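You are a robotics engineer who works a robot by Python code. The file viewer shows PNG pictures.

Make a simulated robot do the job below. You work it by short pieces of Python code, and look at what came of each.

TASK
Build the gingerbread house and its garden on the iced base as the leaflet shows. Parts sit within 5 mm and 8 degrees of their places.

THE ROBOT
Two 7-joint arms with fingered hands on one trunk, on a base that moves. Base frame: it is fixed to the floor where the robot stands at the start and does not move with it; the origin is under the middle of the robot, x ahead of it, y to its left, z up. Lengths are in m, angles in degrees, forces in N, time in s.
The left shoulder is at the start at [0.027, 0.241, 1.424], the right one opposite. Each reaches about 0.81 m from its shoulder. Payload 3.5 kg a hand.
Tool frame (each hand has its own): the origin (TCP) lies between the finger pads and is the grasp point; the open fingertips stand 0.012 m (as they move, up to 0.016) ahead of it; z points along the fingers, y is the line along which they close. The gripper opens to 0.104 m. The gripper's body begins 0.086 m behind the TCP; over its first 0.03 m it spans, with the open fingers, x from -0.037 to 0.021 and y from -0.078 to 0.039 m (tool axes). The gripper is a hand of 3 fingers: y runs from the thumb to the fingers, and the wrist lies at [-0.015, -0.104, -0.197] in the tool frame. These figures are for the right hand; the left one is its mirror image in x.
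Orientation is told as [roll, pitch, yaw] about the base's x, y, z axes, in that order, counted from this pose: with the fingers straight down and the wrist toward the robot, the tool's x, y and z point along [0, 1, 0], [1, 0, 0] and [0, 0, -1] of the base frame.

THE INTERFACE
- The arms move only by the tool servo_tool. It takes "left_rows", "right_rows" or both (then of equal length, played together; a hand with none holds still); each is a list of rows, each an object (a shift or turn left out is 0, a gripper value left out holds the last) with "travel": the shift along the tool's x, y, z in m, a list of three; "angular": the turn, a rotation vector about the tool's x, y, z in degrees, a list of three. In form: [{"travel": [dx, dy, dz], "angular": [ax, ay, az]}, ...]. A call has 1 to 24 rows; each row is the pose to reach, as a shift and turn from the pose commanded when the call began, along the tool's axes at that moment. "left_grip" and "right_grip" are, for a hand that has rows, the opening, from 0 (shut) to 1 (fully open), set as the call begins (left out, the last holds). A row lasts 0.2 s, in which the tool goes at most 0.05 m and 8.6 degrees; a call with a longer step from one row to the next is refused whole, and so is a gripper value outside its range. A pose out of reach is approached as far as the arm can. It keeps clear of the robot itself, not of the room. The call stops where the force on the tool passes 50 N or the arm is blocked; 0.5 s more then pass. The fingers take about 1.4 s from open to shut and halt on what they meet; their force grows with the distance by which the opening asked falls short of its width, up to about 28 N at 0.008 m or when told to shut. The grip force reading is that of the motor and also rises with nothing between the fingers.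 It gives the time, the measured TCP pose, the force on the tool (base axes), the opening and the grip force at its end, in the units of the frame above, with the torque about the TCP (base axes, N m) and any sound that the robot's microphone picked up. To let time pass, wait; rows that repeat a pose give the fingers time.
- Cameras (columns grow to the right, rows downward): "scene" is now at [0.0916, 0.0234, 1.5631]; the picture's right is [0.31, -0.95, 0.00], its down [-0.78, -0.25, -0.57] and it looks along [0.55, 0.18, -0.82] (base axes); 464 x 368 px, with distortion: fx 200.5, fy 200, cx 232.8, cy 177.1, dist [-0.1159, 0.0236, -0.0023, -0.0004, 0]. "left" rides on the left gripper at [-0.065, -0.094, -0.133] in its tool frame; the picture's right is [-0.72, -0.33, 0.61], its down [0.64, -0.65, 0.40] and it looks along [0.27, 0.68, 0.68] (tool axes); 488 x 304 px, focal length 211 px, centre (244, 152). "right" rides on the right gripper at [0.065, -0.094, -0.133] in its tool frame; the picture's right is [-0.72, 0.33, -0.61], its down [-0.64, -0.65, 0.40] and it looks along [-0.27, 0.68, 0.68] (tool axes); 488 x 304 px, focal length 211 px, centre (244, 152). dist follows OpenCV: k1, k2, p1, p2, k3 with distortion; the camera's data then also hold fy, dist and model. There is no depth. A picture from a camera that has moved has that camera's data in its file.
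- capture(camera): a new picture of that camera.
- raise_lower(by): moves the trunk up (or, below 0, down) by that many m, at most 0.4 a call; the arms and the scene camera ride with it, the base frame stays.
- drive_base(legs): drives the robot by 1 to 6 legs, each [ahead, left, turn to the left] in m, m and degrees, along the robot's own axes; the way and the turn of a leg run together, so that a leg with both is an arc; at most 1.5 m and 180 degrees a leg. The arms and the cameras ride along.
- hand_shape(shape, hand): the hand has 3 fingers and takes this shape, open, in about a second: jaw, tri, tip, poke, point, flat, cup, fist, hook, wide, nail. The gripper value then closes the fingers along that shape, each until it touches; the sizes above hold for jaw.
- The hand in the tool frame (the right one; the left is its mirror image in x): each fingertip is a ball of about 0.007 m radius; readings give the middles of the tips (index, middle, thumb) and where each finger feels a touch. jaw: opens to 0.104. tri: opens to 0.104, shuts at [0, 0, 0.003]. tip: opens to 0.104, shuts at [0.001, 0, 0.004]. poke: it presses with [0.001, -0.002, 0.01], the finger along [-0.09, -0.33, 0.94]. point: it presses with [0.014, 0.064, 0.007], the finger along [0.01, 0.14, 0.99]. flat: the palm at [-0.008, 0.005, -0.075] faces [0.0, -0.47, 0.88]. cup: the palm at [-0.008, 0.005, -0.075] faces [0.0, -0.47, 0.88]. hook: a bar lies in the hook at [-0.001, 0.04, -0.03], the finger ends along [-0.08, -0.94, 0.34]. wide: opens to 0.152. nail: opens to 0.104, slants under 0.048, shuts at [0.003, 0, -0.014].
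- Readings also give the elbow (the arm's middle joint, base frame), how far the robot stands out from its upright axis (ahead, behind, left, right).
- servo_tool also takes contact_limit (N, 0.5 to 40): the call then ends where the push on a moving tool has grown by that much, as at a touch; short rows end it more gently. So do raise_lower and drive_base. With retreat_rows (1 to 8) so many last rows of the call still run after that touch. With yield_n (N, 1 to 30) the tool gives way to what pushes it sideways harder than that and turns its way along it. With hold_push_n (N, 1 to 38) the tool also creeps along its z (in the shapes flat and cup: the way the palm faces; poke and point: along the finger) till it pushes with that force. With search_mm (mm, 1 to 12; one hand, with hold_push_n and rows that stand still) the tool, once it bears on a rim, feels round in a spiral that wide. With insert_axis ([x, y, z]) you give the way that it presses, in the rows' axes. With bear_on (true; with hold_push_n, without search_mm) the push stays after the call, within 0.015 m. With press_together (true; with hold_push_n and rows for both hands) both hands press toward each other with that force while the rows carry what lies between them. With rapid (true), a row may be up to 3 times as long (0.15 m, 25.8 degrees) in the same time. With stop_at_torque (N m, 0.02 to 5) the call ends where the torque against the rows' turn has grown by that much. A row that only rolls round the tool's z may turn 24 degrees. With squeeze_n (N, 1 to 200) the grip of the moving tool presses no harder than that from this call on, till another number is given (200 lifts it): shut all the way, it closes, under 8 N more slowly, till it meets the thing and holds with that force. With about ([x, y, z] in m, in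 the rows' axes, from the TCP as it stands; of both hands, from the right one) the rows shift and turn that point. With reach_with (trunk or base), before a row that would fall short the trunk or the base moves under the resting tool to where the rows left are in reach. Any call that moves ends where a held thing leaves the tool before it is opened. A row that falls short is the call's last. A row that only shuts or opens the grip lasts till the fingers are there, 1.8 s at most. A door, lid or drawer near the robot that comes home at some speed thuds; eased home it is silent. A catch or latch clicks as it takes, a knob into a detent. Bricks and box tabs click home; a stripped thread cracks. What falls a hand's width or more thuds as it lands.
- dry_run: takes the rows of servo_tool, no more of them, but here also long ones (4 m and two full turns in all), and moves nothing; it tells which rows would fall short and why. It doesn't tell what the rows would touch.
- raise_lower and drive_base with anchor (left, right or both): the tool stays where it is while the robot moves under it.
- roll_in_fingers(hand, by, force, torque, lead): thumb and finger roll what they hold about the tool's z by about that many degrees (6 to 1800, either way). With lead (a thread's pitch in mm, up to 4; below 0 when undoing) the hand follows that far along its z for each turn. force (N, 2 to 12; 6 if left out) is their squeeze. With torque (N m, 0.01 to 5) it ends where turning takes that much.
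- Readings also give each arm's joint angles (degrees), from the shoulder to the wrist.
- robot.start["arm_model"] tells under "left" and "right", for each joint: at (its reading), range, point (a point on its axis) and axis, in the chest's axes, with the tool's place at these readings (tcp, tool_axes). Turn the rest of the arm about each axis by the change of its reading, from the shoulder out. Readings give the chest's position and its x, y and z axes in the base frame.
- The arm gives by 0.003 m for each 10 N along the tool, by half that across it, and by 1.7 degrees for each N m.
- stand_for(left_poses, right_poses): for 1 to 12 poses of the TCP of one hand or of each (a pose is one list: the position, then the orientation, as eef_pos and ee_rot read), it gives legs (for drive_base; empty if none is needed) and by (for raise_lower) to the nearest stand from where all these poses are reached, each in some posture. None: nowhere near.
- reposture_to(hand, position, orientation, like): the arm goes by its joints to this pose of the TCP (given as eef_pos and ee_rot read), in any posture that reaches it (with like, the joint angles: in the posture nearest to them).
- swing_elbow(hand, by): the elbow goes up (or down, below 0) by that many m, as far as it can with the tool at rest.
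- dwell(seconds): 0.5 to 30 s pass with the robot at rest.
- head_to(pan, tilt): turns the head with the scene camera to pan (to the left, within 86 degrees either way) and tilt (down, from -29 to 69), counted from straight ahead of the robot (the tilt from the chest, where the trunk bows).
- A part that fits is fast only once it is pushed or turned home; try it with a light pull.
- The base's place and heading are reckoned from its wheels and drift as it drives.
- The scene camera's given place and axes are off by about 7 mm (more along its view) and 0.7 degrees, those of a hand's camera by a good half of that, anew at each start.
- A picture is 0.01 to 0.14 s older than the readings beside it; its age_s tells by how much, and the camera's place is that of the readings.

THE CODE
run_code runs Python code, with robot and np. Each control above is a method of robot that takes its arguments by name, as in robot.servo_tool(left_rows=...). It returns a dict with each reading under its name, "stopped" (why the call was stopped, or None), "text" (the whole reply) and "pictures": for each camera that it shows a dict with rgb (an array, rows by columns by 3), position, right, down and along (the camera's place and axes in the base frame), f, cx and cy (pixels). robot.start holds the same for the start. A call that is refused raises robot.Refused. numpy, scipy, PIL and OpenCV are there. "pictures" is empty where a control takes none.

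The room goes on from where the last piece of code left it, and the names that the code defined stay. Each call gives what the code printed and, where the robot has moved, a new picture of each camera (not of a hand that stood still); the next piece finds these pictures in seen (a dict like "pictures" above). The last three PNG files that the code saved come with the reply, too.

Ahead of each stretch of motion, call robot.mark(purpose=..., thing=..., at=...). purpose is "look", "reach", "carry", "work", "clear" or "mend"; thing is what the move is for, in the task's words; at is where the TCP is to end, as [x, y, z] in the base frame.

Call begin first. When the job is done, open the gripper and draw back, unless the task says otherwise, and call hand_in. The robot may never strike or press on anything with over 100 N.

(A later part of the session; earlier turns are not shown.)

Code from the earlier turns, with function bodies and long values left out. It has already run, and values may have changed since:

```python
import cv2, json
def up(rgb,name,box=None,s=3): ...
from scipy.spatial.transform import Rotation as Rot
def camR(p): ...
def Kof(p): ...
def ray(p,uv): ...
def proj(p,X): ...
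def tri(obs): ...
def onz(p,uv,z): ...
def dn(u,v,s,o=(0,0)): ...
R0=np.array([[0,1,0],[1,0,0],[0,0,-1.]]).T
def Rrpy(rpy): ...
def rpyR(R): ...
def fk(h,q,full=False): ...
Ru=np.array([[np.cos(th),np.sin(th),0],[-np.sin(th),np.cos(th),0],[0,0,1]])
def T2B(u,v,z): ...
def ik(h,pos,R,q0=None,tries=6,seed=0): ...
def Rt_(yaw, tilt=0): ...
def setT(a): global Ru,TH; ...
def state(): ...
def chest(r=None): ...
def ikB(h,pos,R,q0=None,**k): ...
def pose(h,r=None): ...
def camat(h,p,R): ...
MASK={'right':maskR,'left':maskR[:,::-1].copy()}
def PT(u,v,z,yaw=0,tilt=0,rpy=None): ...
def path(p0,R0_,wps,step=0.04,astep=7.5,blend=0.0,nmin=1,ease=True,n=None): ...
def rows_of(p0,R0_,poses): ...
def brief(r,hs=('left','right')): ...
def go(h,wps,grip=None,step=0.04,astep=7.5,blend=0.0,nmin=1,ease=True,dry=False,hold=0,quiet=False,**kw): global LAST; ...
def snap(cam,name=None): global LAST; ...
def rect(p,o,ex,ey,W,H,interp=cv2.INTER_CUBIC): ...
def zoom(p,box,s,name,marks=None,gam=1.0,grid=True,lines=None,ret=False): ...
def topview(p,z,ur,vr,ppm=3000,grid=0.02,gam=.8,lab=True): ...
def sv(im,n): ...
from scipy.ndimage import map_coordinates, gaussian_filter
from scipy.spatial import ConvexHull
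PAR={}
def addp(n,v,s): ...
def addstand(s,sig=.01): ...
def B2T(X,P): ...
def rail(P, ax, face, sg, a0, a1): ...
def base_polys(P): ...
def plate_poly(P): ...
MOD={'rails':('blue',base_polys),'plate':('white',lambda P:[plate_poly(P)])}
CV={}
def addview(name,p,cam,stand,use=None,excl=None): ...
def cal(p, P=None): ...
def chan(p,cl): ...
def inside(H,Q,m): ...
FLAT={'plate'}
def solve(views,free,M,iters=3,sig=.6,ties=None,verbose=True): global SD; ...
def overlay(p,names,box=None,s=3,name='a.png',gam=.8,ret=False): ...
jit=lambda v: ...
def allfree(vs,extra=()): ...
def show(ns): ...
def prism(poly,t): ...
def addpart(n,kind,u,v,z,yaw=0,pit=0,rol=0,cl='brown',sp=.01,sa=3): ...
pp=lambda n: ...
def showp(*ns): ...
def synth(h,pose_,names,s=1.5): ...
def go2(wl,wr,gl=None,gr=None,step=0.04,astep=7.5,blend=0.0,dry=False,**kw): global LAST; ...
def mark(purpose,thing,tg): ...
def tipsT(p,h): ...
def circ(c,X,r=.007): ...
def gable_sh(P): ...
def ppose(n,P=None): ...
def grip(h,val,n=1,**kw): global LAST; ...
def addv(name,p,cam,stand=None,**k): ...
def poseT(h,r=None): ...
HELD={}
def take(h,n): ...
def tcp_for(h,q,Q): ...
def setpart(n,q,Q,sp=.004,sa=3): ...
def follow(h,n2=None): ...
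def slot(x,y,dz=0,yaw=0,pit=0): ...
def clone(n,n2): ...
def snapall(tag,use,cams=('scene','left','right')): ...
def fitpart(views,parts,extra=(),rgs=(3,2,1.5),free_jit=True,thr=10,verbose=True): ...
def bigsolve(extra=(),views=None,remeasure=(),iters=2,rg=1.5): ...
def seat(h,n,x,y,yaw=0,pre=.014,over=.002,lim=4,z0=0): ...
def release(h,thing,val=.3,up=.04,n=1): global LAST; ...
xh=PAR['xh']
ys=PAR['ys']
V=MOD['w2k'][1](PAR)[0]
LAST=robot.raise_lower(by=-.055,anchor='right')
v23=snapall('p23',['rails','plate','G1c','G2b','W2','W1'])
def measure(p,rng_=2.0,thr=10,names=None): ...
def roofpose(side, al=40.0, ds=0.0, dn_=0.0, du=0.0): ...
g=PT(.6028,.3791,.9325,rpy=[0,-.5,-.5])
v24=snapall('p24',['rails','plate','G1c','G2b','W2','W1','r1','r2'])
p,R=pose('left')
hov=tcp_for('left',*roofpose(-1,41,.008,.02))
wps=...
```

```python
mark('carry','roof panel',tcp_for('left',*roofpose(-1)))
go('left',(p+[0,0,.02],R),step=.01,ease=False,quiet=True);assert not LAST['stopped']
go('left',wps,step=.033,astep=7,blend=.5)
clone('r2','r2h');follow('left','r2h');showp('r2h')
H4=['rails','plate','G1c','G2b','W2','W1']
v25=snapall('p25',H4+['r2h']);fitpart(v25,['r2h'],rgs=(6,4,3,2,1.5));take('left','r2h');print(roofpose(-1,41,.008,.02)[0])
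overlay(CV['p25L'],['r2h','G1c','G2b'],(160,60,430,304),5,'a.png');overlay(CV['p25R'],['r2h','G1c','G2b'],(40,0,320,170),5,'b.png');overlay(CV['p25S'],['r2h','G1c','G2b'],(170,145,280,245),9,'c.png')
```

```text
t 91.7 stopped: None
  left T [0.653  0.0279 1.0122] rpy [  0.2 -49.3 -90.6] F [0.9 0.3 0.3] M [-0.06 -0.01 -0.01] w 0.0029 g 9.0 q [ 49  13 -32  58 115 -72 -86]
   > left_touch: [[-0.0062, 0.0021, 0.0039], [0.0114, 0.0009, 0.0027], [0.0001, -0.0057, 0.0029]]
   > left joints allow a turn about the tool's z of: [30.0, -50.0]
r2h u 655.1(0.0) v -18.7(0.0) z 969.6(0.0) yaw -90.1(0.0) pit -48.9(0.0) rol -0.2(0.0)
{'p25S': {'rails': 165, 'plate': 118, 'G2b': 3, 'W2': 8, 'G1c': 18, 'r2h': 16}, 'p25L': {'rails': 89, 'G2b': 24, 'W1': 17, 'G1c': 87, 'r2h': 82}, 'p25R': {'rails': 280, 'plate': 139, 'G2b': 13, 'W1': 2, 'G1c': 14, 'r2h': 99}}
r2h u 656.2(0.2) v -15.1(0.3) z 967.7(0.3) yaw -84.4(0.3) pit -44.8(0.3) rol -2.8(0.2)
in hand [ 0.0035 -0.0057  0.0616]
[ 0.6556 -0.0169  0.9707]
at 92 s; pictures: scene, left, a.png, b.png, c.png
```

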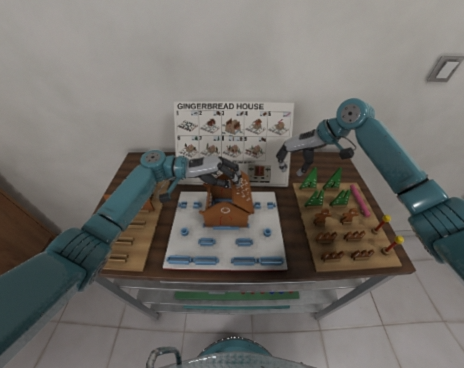

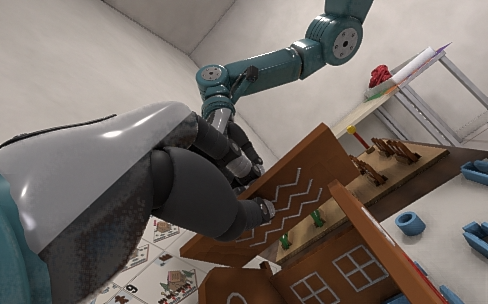

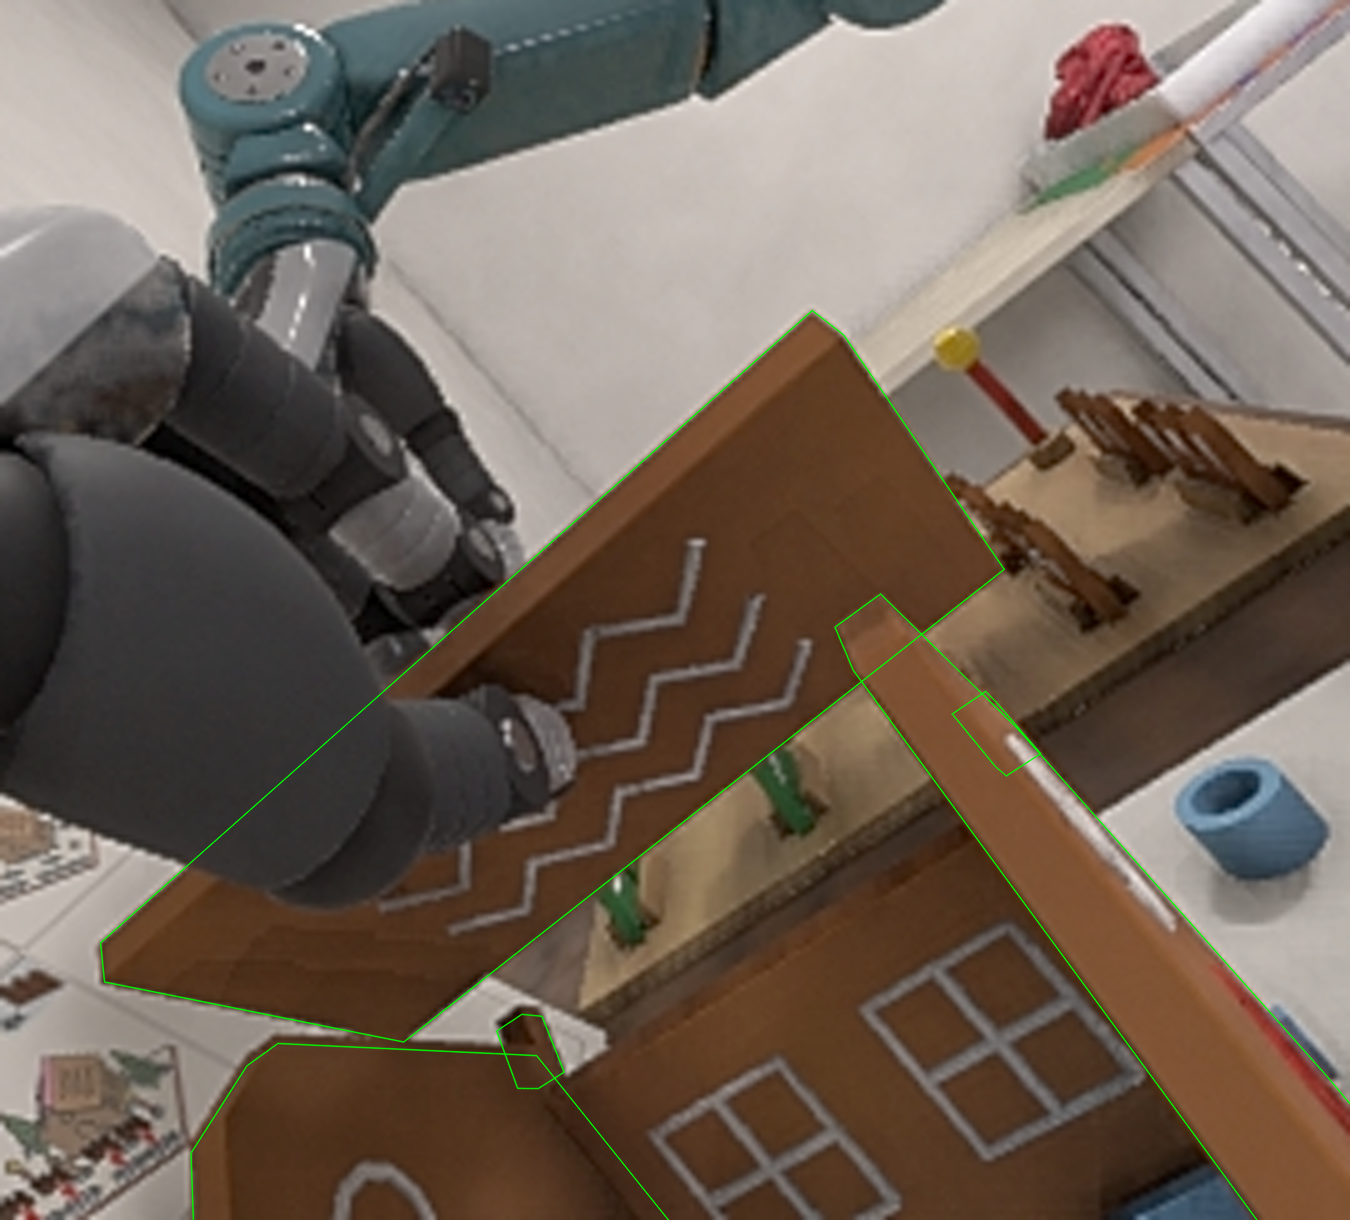

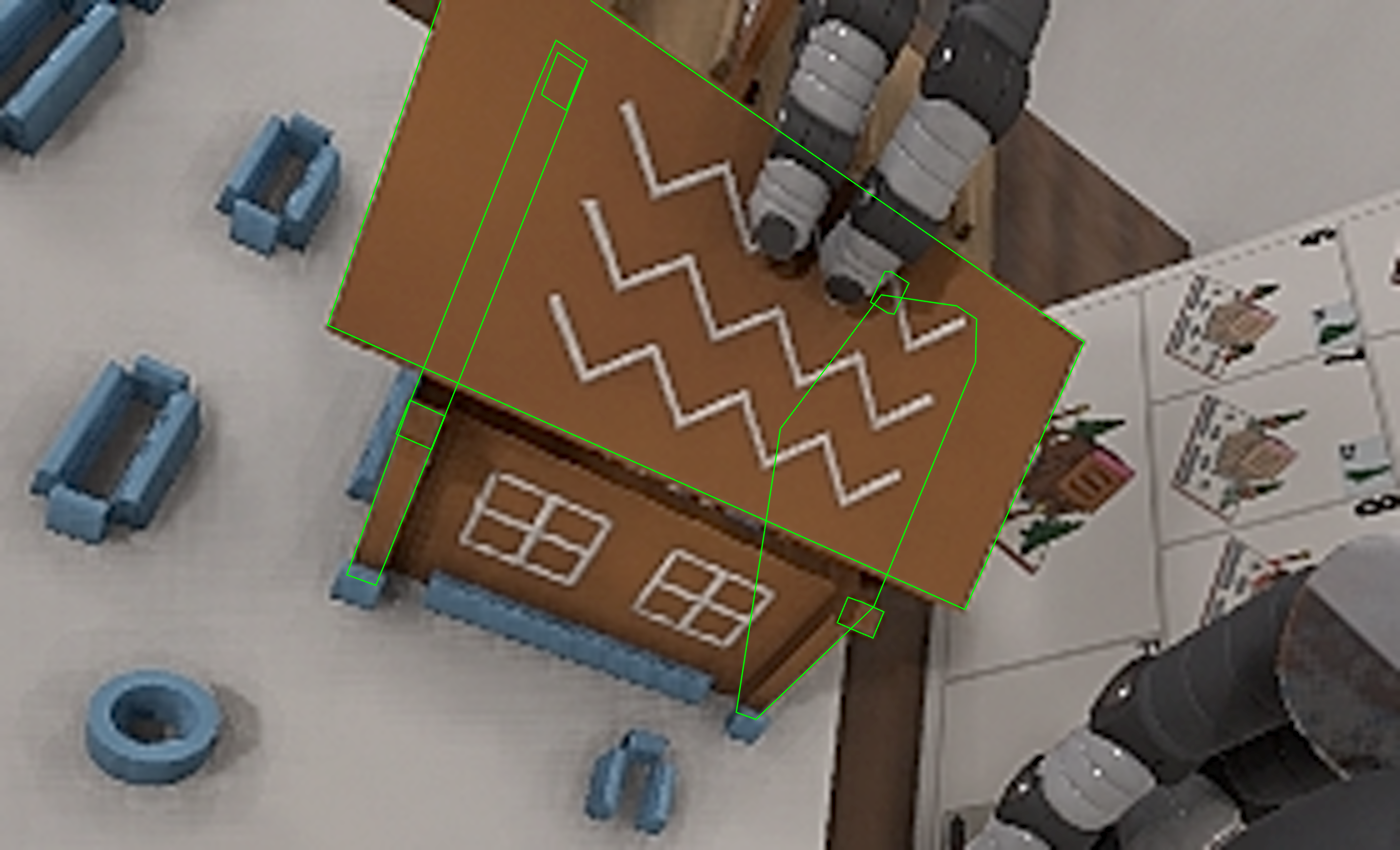

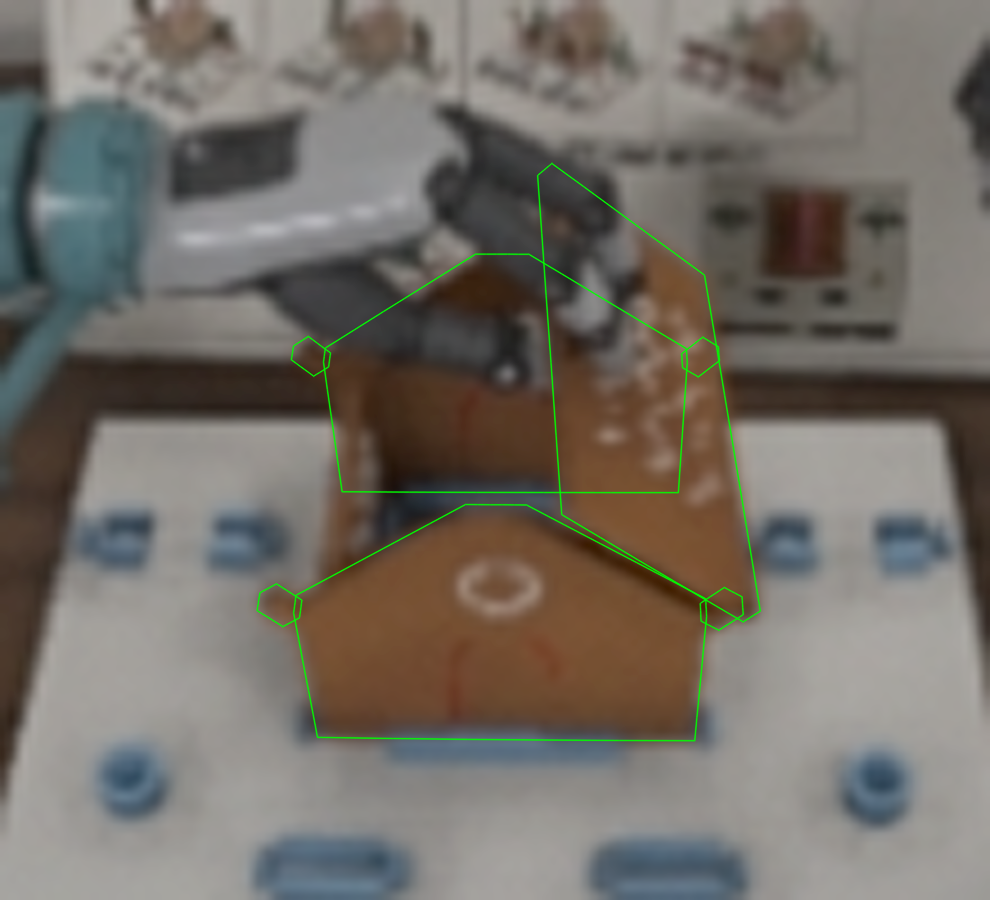

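```python
setpart('G2b',np.array([.7111,.0570,.8744]),slot(0,0)[1],sp=.001,sa=2);setpart('G1c',np.array([.6010,.0570,.8742]),slot(0,0)[1],sp=.001,sa=2)
def rooferr(n,side):
    q,Q=ppose(n);q0,Q0=roofpose(side);d=Q0.T@(q-q0)*1e3
    print('%s: off-slope %.1f  along ridge %.1f  up-slope %.1f mm; rot about (normal, ridge, slope)'%(n,-side*d[0],d[1],d[2]),np.round(Rot.from_matrix(Q0.T@Q).as_rotvec(degrees=True),1))
go('left',tcp_for('left',*roofpose(-1,40.5,.005,.008)),step=.004,astep=2.5,ease=False)
clone('r2h','r2i');follow('left','r2i');rooferr('r2i',-1)
v26=snapall('p26',H4+['r2i']);fitpart(v26,['r2i'],rgs=(4,3,2,1.5));take('left','r2i');rooferr('r2i',-1)
overlay(CV['p26L'],['r2i','G1c','G2b'],(160,60,430,304),5,'a.png');overlay(CV['p26R'],['r2i','G1c','G2b'],(40,0,320,170),5,'b.png')
```

```text
t 92.9 stopped: None
  left T [0.654  0.0362 1.0014] rpy [  3.7 -53.9 -97.4] F [-0.1 -0.1 -1.1] M [ 0.02  0.   -0.01] w 0.0029 g 9.1 q [ 52   9 -30  44 119 -82 -97]
   > left_touch: [[-0.0065, 0.0014, 0.0039], [0.0113, 0.0013, 0.0025], [-0.0001, -0.0056, 0.0025]]
   > left joints allow a turn about the tool's z of: [10.0, -60.0]
r2i: off-slope 8.1  along ridge -0.2  up-slope 6.4 mm; rot about (normal, ridge, slope) [-0.4  0.3  0.1]
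{'p26S': {'rails': 169, 'plate': 119, 'G2b': 2, 'W2': 8, 'G1c': 21, 'r2i': 19}, 'p26L': {'rails': 97, 'G2b': 20, 'W2': 7, 'W1': 8, 'G1c': 71, 'r2i': 78}, 'p26R': {'rails': 280, 'plate': 140, 'G2b': 13, 'W1': 2, 'G1c': 13, 'r2i': 82}}
r2i u 655.3(0.2) v -10.6(0.4) z 960.4(0.3) yaw -90.3(0.4) pit -49.4(0.3) rol -0.4(0.2)
in hand [ 0.0033 -0.0059  0.0619]
r2i: off-slope 7.9  along ridge -0.3  up-slope 6.2 mm; rot about (normal, ridge, slope) [-0.3  0.6  0. ]
at 93 s; pictures: scene, left, a.png, b.png
```

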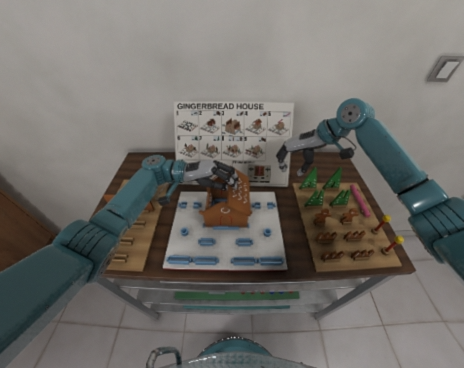

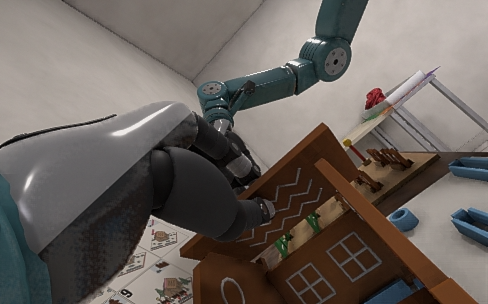

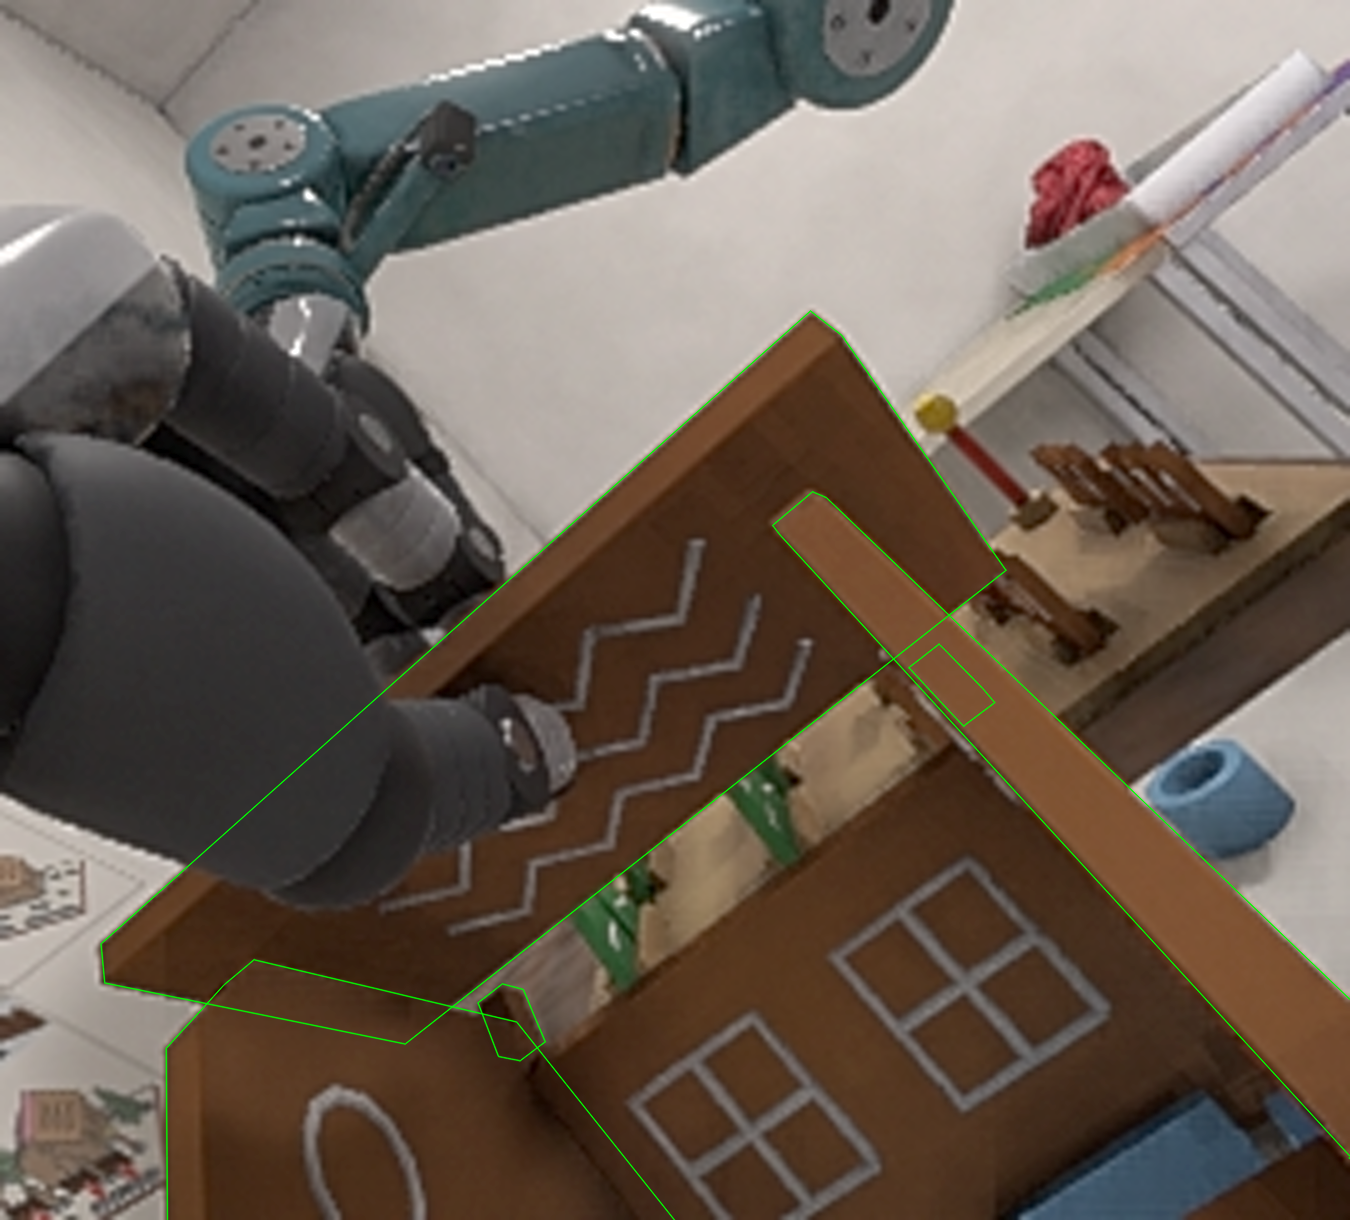

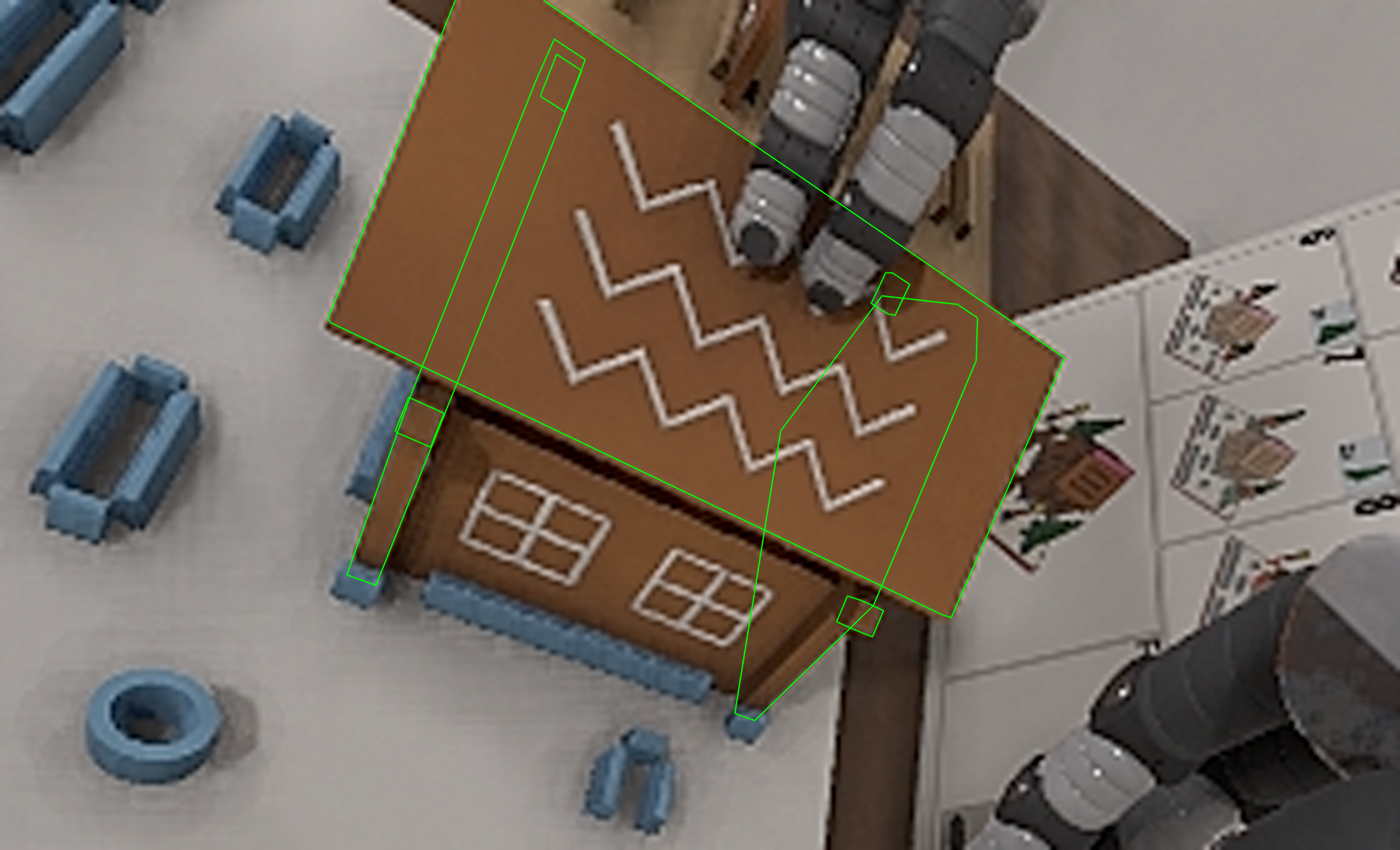

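```python
go('left',[tcp_for('left',*roofpose(-1,40,.0035,.002)),tcp_for('left',*roofpose(-1,40,.0005,0))],step=.002,astep=2.5,ease=False,contact_limit=2.5)
clone('r2i','R2');follow('left','R2');rooferr('R2',-1)
v27=snapall('p27',H4+['R2']);fitpart(v27,['R2','G1c','G2b'],rgs=(3,2,1.5));rooferr('R2',-1)
overlay(CV['p27R'],['R2','G1c','G2b'],(40,0,320,170),5,'b.png')
```

```text
t 95.2 stopped: stopped in row 6 (left hand): the force on the tool changed by as much as was asked; the commanded pose now lies on the row's line, as far along as the tool got
  left T [0.6533 0.0382 0.9932] rpy [  4.6 -54.1 -97.9] F [-0.   0.6  0.1] M [-0.01 -0.01  0.02] w 0.0029 g 9.2 q [  52    8  -29   40  119  -83 -100]
   > left_touch: [[-0.0058, 0.0023, 0.0044], [0.0103, 0.001, 0.0029], [0.0003, -0.0051, 0.0025]]
   > left joints allow a turn about the tool's z of: [10.0, -60.0]
   > stopped in row 6 (left hand): the force on the tool changed by as much as was asked; the commanded pose now lies on the row's line, as far along as the tool got
R2: off-slope 0.7  along ridge -0.5  up-slope 2.4 mm; rot about (normal, ridge, slope) [ 0.1  0.4 -0.2]
{'p27S': {'rails': 164, 'plate': 120, 'G2b': 5, 'W2': 7, 'G1c': 21, 'R2': 18}, 'p27L': {'rails': 112, 'G2b': 21, 'W1': 9, 'G1c': 60, 'R2': 73}, 'p27R': {'rails': 278, 'plate': 141, 'G2b': 14, 'W1': 2, 'G1c': 14, 'R2': 89}}
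R2 u 655.3(0.2) v -9.7(0.4) z 952.0(0.3) yaw -90.5(0.4) pit -50.2(0.3) rol -0.1(0.2)
G1c u 601.1(0.3) v 56.8(0.8) z 874.0(0.5) yaw -0.4(0.1) pit -0.3(0.2) rol 0.1(0.5)
G2b u 711.0(0.8) v 57.0(0.9) z 874.3(0.9) yaw -0.5(0.7) pit 0.0(0.7) rol 0.6(0.7)
R2: off-slope 1.0  along ridge -0.3  up-slope 1.5 mm; rot about (normal, ridge, slope) [-0.2 -0.2 -0.1]
at 95 s; pictures: scene, left, b.png
```

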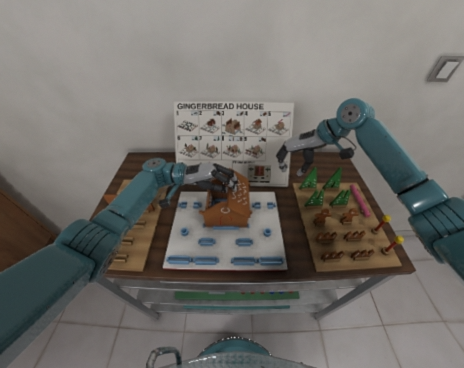

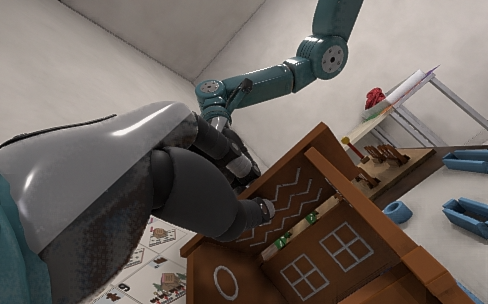

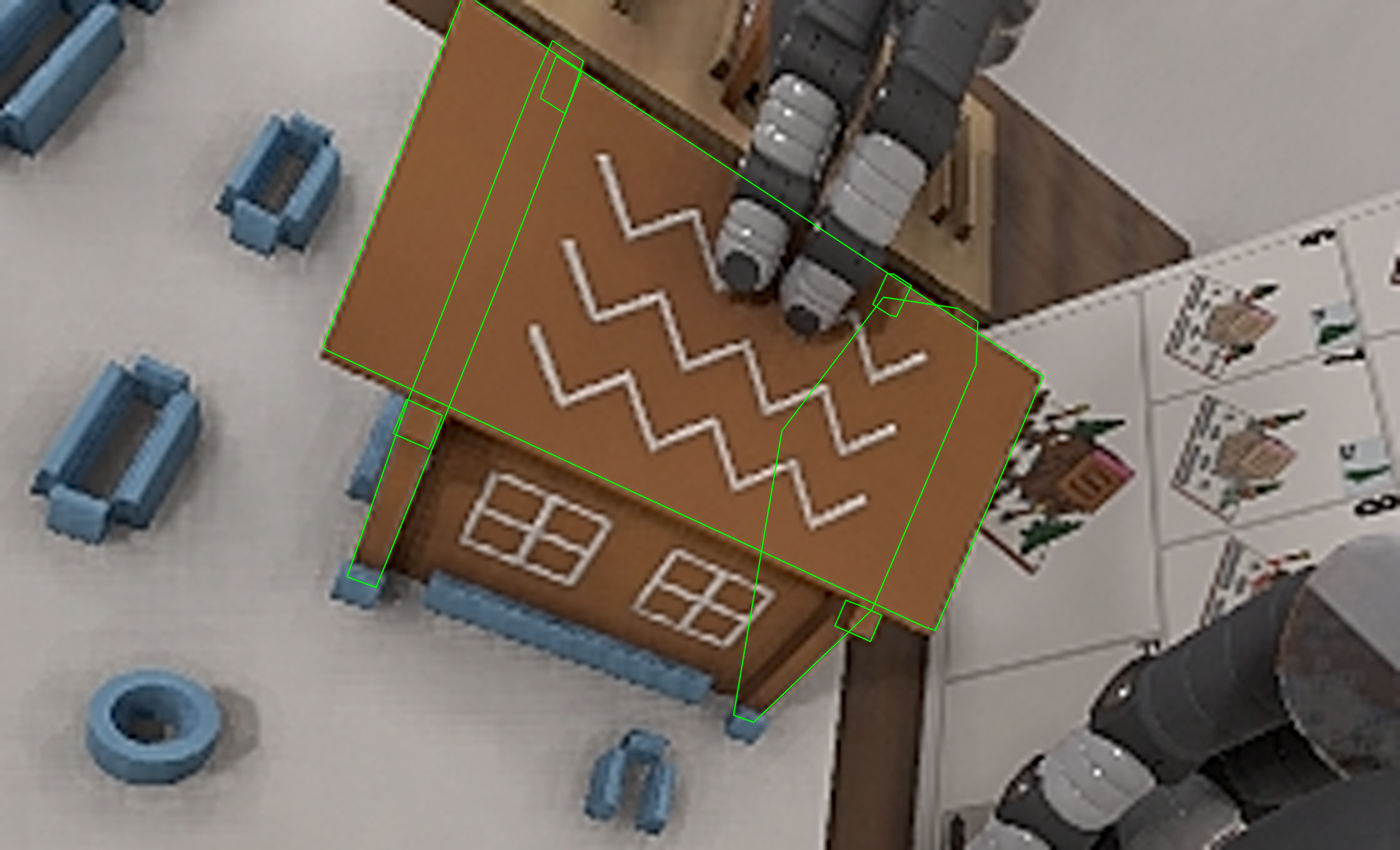

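```python
p,R=pose('left');upS=Ru.T@roofpose(-1)[1][:,2]
mark('clear','roof panel',(p+upS*.045,R))
grip('left',.24);HELD.pop('left')
v28=snapall('p28',H4+['R2']);fitpart(v28,['R2','G1c','G2b'],rgs=(3,2,1.5));rooferr('R2',-1)
```

```text
t 96.5 stopped: None
  left T [0.6533 0.0379 0.9931] rpy [  4.6 -54.1 -98. ] F [-0.1 -0.3 -0.1] M [-0.01  0.    0.  ] w 0.0244 g 0.0 q [  52    8  -29   40  119  -83 -100]
   > left_mean force: [-0.45, 0.36, 0.37]
   > right_mean force: [-0.05, -0.02, -0.05]
   > left joints allow a turn about the tool's z of: [10.0, -60.0]
  tips [[-0.0061, 0.0187, 0.0042], [0.0111, 0.0198, 0.004], [-0.0001, -0.0212, 0.0028]]
{'p28S': {'rails': 164, 'plate': 120, 'G2b': 6, 'W2': 6, 'G1c': 22, 'R2': 15}, 'p28L': {'rails': 113, 'G2b': 22, 'W1': 12, 'G1c': 60, 'R2': 74}, 'p28R': {'rails': 279, 'plate': 141, 'G2b': 15, 'W1': 2, 'G1c': 14, 'R2': 87}}
R2 u 655.4(0.2) v -9.2(0.4) z 951.6(0.3) yaw -90.6(0.4) pit -49.9(0.3) rol -0.1(0.3)
G1c u 601.1(0.3) v 56.9(0.8) z 874.1(0.5) yaw -0.5(0.1) pit -0.2(0.2) rol 0.0(0.5)
G2b u 711.0(0.8) v 56.9(0.9) z 874.3(0.9) yaw -0.3(0.7) pit 0.1(0.6) rol 0.5(0.7)
R2: off-slope 0.4  along ridge -0.2  up-slope 1.6 mm; rot about (normal, ridge, slope) [-0.3  0.1 -0.1]
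at 97 s; pictures: scene, left
```

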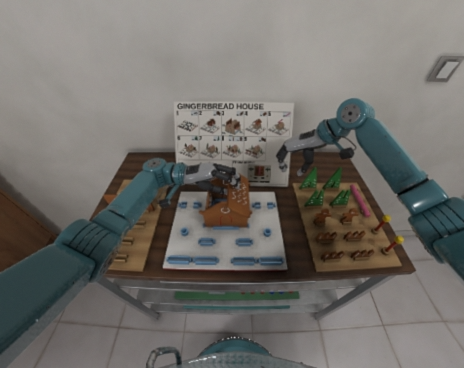

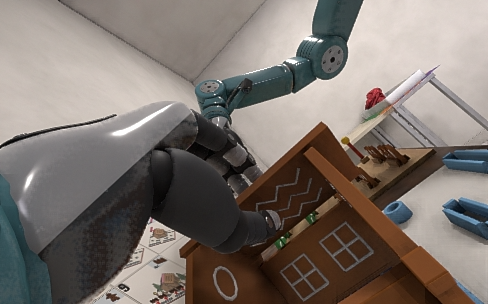

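```python
def intool(v,h,uv,x):
    c=cal(CV[v]);p,R=poseT(h,CV[v]['read']);o=R.T@(c['position']-p);d=R.T@ray(c,uv);return (o+d*(x-o[0])/d[0])*1e3
for n,uv in dict(dip=(885,415),pip=(1010,355),dip_out=(905,440),dip_low=(880,442),pip_out=(1045,385),pip_low=(1015,402),prox=(1115,310)).items(): print('closed',n,intool('p7R','left',dn(*uv,8,(130,30)),-.0135 if n in('dip','pip') else -.010))
for n,uv in dict(dip=(757,285),pip=(840,213),dip_out=(775,305),pip_out=(868,238),prox=(935,100),tip=(700,290)).items(): print('open30',n,intool('p23R','left',dn(*uv,6,(60,0)),-.0135 if n in('dip','pip') else -.008))
zoom(CV['p7R'],(205,20,300,100),12,'a.png',gam=.6)
zoom(CV['p12S'],(185,165,235,205),20,'b.png',gam=.6)
```

```text
closed dip [-13.5     16.9871 -11.1451]
closed pip [-13.5     26.4648 -34.1374]
closed dip_out [-10.      24.5505  -6.3465]
closed dip_low [-10.      21.2516  -3.2187]
closed pip_out [-10.     36.778 -30.883]
closed pip_low [-10.      34.9309 -24.9143]
closed prox [-10.      36.3408 -49.4655]
open30 dip [-13.5     32.7205  -9.8021]
open30 pip [-13.5     38.7131 -33.211 ]
open30 dip_out [-8.     38.5339 -4.2306]
open30 pip_out [ -8.      46.5581 -28.9323]
open30 prox [ -8.      43.296  -59.1744]
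open30 tip [-8.     24.9683  2.2779]
at 97 s; pictures: a.png, b.png
```

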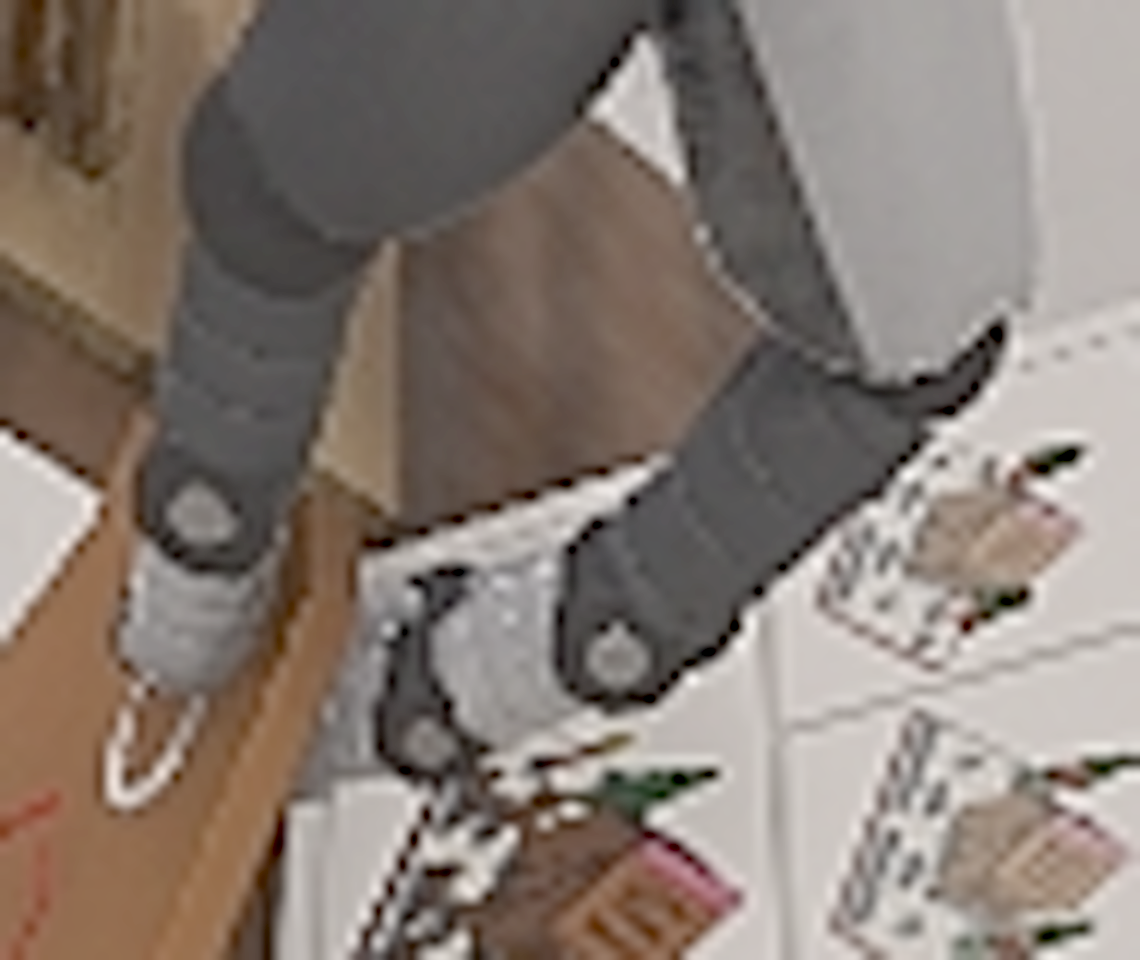

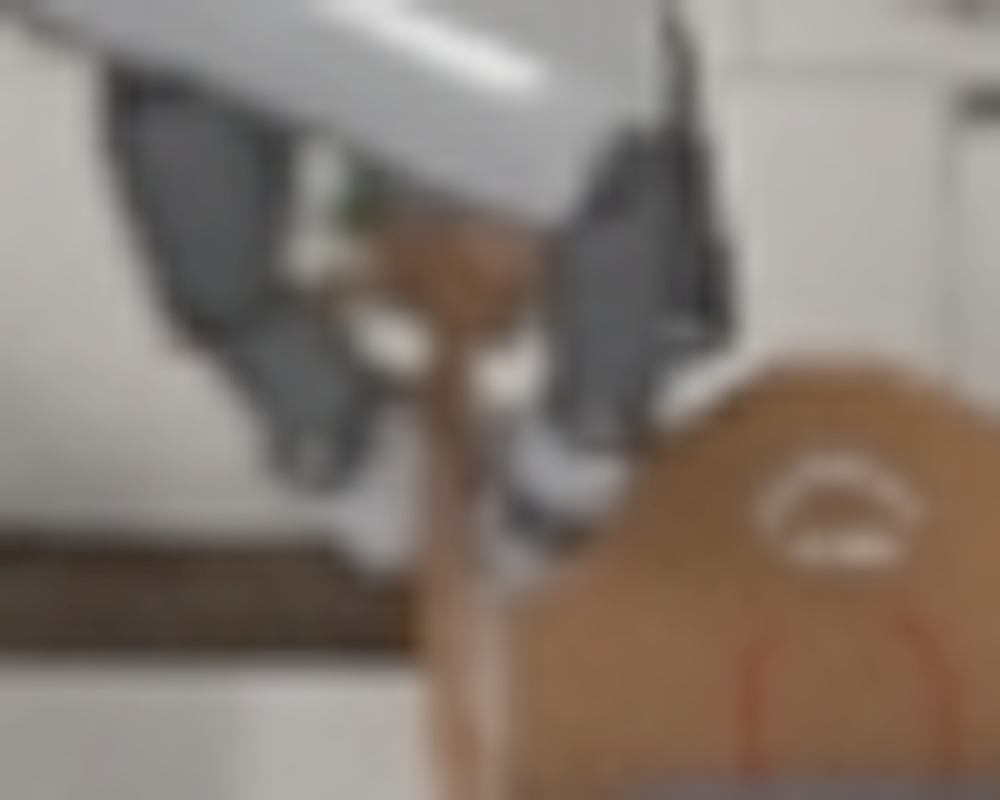

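```python
from matplotlib.path import Path as MPath
def segdist(P_,A,B):
    t=np.clip(((P_-A)@(B-A))/((B-A)@(B-A)),0,1);return np.linalg.norm(P_-(A+t[:,None]*(B-A)),axis=1)
V=MOD['R2'][1](PAR)[0];Vb=(V-[PAR['bu'],PAR['bv']-.0003,PAR['bz']])[:,1:]*1e3;poly1=Vb[ConvexHull(Vb).vertices];print(poly1)
def chain(op):
    k=op/14.5;C0=np.array([[8.5,4,7],[17,-11,8],[27,-34,9.5],[27,-75,11]]);C1=np.array([[23,4,7],[32.7,-10,8],[38.7,-33,9.5],[27,-75,11]]);C=C0+k*(C1-C0)
    return np.vstack([np.linspace(C[i],C[i+1],12) for i in range(3)])
def clr(al,L=65,op=0,w=0,be=None,ht=4):
    a=np.radians(al);hinge=np.array([65.2,74.8])+np.array([-.766,.643])*(7*np.sin(a-np.radians(40))+1)
    s=np.array([-np.cos(a),np.sin(a)]);n=np.array([np.sin(a),np.cos(a)])
    tcp=hinge+n*3.5+s*L;b=np.radians(al if be is None else be);tcp=tcp+w*np.array([-np.cos(b),np.sin(b)])
    h=a-np.radians(ht);s=np.array([-np.cos(h),np.sin(h)]);n=np.array([np.sin(h),np.cos(h)])
    C=chain(op);Pn=tcp-C[:,:1]*n-C[:,1:2]*s
    d=np.min([segdist(Pn,poly1[i],poly1[(i+1)%len(poly1)]) for i in range(len(poly1))],0);d[MPath(poly1).contains_points(Pn)]*=-1
    return (d-C[:,2]).min()
for L in(63,67):
    for al in(50,53,56,59,62):
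        print(L,al,'closed %.1f open3 %.1f open6 %.1f'%(clr(al,L),clr(al,L,3),clr(al,L,6)),'withdraw',[round(min(clr(al,L,4,w,be) for w in(5,10,15,20,25,30)),1) for be in(60,45,30)])
```

```text
Traceback (most recent call last):
  File "code56", line 2, in <module>
    from matplotlib.path import Path as MPath
ModuleNotFoundError: No module named 'matplotlib'
at 97 s; pictures: none, as the robot has not moved
```

```python
def segdist(P_,A,B):
    t=np.clip(((P_-A)@(B-A))/((B-A)@(B-A)),0,1);return np.linalg.norm(P_-(A+t[:,None]*(B-A)),axis=1)
V=MOD['R2'][1](PAR)[0];Vb=(V-[PAR['bu'],PAR['bv']-.0003,PAR['bz']])[:,1:]*1e3;poly1=Vb[ConvexHull(Vb).vertices];print(poly1)
def chain(op):
    k=op/14.5;C0=np.array([[8.5,4,7],[17,-11,8],[27,-34,9.5],[27,-75,11]]);C1=np.array([[23,4,7],[32.7,-10,8],[38.7,-33,9.5],[27,-75,11]]);C=C0+k*(C1-C0)
    return np.vstack([np.linspace(C[i],C[i+1],12) for i in range(3)])
def clr(al,L=65,op=0,w=0,be=None,ht=4):
    a=np.radians(al);hinge=np.array([65.2,74.8])+np.array([-.766,.643])*(7*np.sin(a-np.radians(40))+1)
    s=np.array([-np.cos(a),np.sin(a)]);n=np.array([np.sin(a),np.cos(a)])
    tcp=hinge+n*3.5+s*L;b=np.radians(al if be is None else be);tcp=tcp+w*np.array([-np.cos(b),np.sin(b)])
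    h=a-np.radians(ht);s=np.array([-np.cos(h),np.sin(h)]);n=np.array([np.sin(h),np.cos(h)])
    C=chain(op);Pn=tcp-C[:,:1]*n-C[:,1:2]*s
    d=np.min([segdist(Pn,poly1[i],poly1[(i+1)%len(poly1)]) for i in range(len(poly1))],0);d[inside(poly1,Pn,0)]*=-1
    return (d-C[:,2]).min()
for L in(63,67):
    for al in(50,53,56,59,62,65):
        print(L,al,'closed %.1f open3 %.1f open6 %.1f'%(clr(al,L),clr(al,L,3),clr(al,L,6)),'withdraw',[round(min(clr(al,L,4,w,be) for w in(5,10,15,20,25,30)),1) for be in(60,45,30)])
```

```text
[[ -5.2401 125.3203]
 [ -9.6878 130.5979]
 [-11.325  130.4583]
 [-69.5417  81.39  ]
 [-65.094   76.1124]
 [-63.4568  76.2519]]
63 50 closed -9.8 open3 -12.0 open6 -12.4 withdraw [np.float64(-10.0), np.float64(-11.0), np.float64(-11.5)]
63 53 closed -5.6 open3 -7.7 open6 -10.4 withdraw [np.float64(-5.8), np.float64(-7.0), np.float64(-8.3)]
63 56 closed -0.8 open3 -3.3 open6 -5.8 withdraw [np.float64(-1.4), np.float64(-2.5), np.float64(-3.8)]
63 59 closed 3.9 open3 1.4 open6 -1.0 withdraw [np.float64(3.1), np.float64(1.9), np.float64(0.5)]
63 62 closed 8.6 open3 6.2 open6 3.7 withdraw [np.float64(7.6), np.float64(6.4), np.float64(4.4)]
63 65 closed 13.4 open3 10.9 open6 8.4 withdraw [np.float64(12.1), np.float64(10.8), np.float64(8.1)]
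67 50 closed -8.2 open3 -9.9 open6 -12.2 withdraw [np.float64(-8.3), np.float64(-9.1), np.float64(-10.4)]
67 53 closed -3.4 open3 -6.1 open6 -8.3 withdraw [np.float64(-4.1), np.float64(-5.2), np.float64(-6.3)]
67 56 closed 1.2 open3 -1.3 open6 -3.9 withdraw [np.float64(0.5), np.float64(-0.7), np.float64(-2.0)]
67 59 closed 5.9 open3 3.4 open6 0.8 withdraw [np.float64(5.0), np.float64(3.8), np.float64(2.5)]
67 62 closed 10.7 open3 8.2 open6 5.5 withdraw [np.float64(9.5), np.float64(8.3), np.float64(6.4)]
67 65 closed 15.4 open3 12.9 open6 10.2 withdraw [np.float64(14.0), np.float64(12.7), np.float64(10.4)]
at 97 s; pictures: none, as the robot has not moved
```

```python
for ht in(4,-4,-10,-16):
    for al in(50,52,54,56,58,60):
        print(ht,al,'closed %.1f open4 %.1f'%(clr(al,66,ht=ht),clr(al,66,4,ht=ht)),'withdraw',[float(round(min(clr(al,66,4,w,be,ht=ht) for w in(5,10,15,20,25,30)),1)) for be in(60,45,30)])
g=PT(.6622,.3795,.9365,rpy=[0,-.5,-.5])
wps=[(p+upS*.045,R),PT(.655,.17,1.06,-85,-35),PT(.66,.35,1.005,-15,-5),(g[0]+[0,0,.035],g[1])]
mark('reach','roof panel',g)
go('left',(p+upS*.03,R),step=.012,ease=False,quiet=True);assert not LAST['stopped']
go('left',wps,step=.033,blend=.4);assert not LAST['stopped']
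v29=snapall('p29',H4+['R2','r1'])
fitpart(v29,['r1','R2']);rooferr('R2',-1)
```

```text
4 50 closed -8.2 open4 -11.1 withdraw [-8.9, -9.8, -10.4]
4 52 closed -5.5 open4 -8.9 withdraw [-6.0, -7.2, -8.3]
4 54 closed -2.5 open4 -5.8 withdraw [-2.9, -4.2, -5.5]
4 56 closed 0.7 open4 -2.6 withdraw [0.0, -1.2, -2.5]
4 58 closed 3.9 open4 0.5 withdraw [3.0, 1.8, 0.5]
4 60 closed 7.0 open4 3.7 withdraw [6.0, 4.8, 3.3]
-4 50 closed -4.3 open4 -7.9 withdraw [-5.3, -6.5, -7.7]
-4 52 closed -1.1 open4 -4.7 withdraw [-2.3, -3.5, -4.8]
-4 54 closed 2.0 open4 -1.5 withdraw [0.8, -0.5, -2.0]
-4 56 closed 5.2 open4 1.7 withdraw [3.8, 2.5, 0.8]
-4 58 closed 8.4 open4 4.9 withdraw [6.8, 5.5, 3.4]
-4 60 closed 11.6 open4 8.0 withdraw [9.8, 8.5, 6.1]
-10 50 closed -1.2 open4 -4.8 withdraw [-2.7, -4.0, -5.7]
-10 52 closed 2.0 open4 -1.6 withdraw [0.3, -1.0, -2.9]
-10 54 closed 5.2 open4 1.5 withdraw [3.3, 2.0, -0.0]
-10 56 closed 8.3 open4 4.7 withdraw [6.3, 5.0, 2.3]
-10 58 closed 11.5 open4 7.8 withdraw [9.3, 8.0, 4.5]
-10 60 closed 14.6 open4 10.9 withdraw [12.2, 10.9, 6.6]
-16 50 closed 1.7 open4 -1.9 withdraw [-0.4, -1.7, -4.0]
-16 52 closed 4.9 open4 1.2 withdraw [2.6, 1.3, -1.7]
-16 54 closed 8.0 open4 4.3 withdraw [5.6, 4.3, 0.6]
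-16 56 closed 11.2 open4 7.4 withdraw [8.5, 7.2, 2.9]
-16 58 closed 14.2 open4 10.4 withdraw [11.4, 10.1, 5.2]
-16 60 closed 17.3 open4 13.3 withdraw [14.2, 12.9, 7.4]
t 101.4 stopped: None
  left T [0.6615 0.3797 0.9692] rpy [-0.4 -0.6 -0.4] F [-0.2 -0.4  0.3] M [ 0.03 -0.02 -0.02] w 0.0247 g 0.0 q [ 40  55 -35 101  45 -67  31]
   > left joints allow a turn about the tool's z of: [110.0, -150.0]
{'p29S': {'rails': 158, 'plate': 120, 'r1': 20, 'G2b': 11, 'W2': 8, 'G1c': 23, 'R2': 19}, 'p29L': {'rails': 51, 'r1': 64}, 'p29R': {'rails': 279, 'plate': 141, 'r1': 12, 'G2b': 15, 'W1': 2, 'G1c': 15, 'R2': 103}}
r1 u 662.7(0.4) v 379.6(0.4) z 0.0(0.2) yaw -0.1(0.2) pit -0.2(0.3) rol -0.0(0.1)
R2 u 655.7(0.3) v -10.1(0.7) z 952.0(0.8) yaw -88.5(1.1) pit -49.1(1.4) rol -1.3(0.7)
R2: off-slope 1.3  along ridge 0.1  up-slope 1.2 mm; rot about (normal, ridge, slope) [0.2 0.8 1.2]
at 101 s; pictures: scene, left
```

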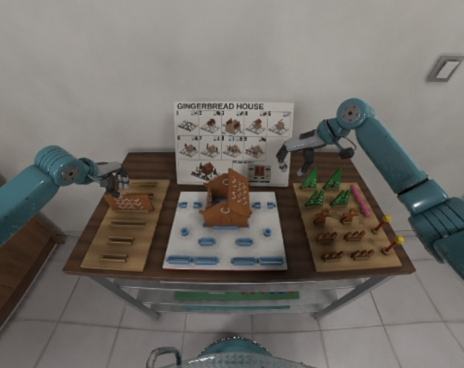

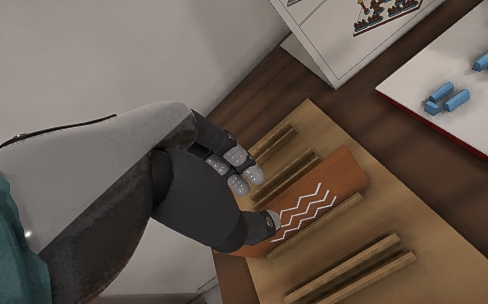

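```python
setpart('R2',np.array([.6554,-.0092,.9516]),roofpose(-1)[1],sp=.001,sa=.7)
g=PT(.6620,.3795,.9360,rpy=[0,-6,-.5])
go('left',[(g[0]+[0,0,.022],g[1]),g],step=.012,astep=4,quiet=True);assert not LAST['stopped']
grip('left',0,squeeze_n=9);assert 'left_touch' in LAST
take('left','r1');p,R=pose('left')
hov=tcp_for('left',*roofpose(1,64,.008,.022))
wps=[(p+[0,0,.06]+Ru.T@[.0,-.01,0],R),PT(.657,.23,1.04,-65,8),(hov[0]+Ru.T@[0,.03,.015],hov[1]),hov]
print(rpyR(Ru@hov[1]),Ru@hov[0])
go('left',wps,dry=True)
```

```text
t 104.5 stopped: None
  left T [0.6608 0.3784 0.9351] rpy [-0.2 -5.8 -0.2] F [-0.2 -1.1  0.7] M [-0.04  0.02  0.06] w 0.0002 g 9.0 q [ 33  56 -36 102  37 -57  36]
   > left_mean force: [0.07, -0.03, 0.4]
   > left_touch: [[-0.0062, -0.001, 0.0043], [0.0112, -0.0002, 0.003], [-0.0005, -0.0063, 0.0031]]
   > right_mean force: [-0.16, -0.1, 0.03]
   > left joints allow a turn about the tool's z of: [120.0, -90.0]
  tips [[-0.0055, 0.0039, 0.0036], [0.0113, 0.006, 0.0033], [0.0003, -0.0124, 0.0028]]
in hand [ 0.0014 -0.0046  0.0641]
[ -0.2467  20.3872 -90.4528] [0.6551 0.1069 1.0296]
16 every row is in reach
left fingertips at the last pose, as now bent (base frame): [[0.592, 0.285, 1.024], [0.609, 0.288, 1.024], [0.594, 0.302, 1.031]]
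at 105 s; pictures: scene, left
```

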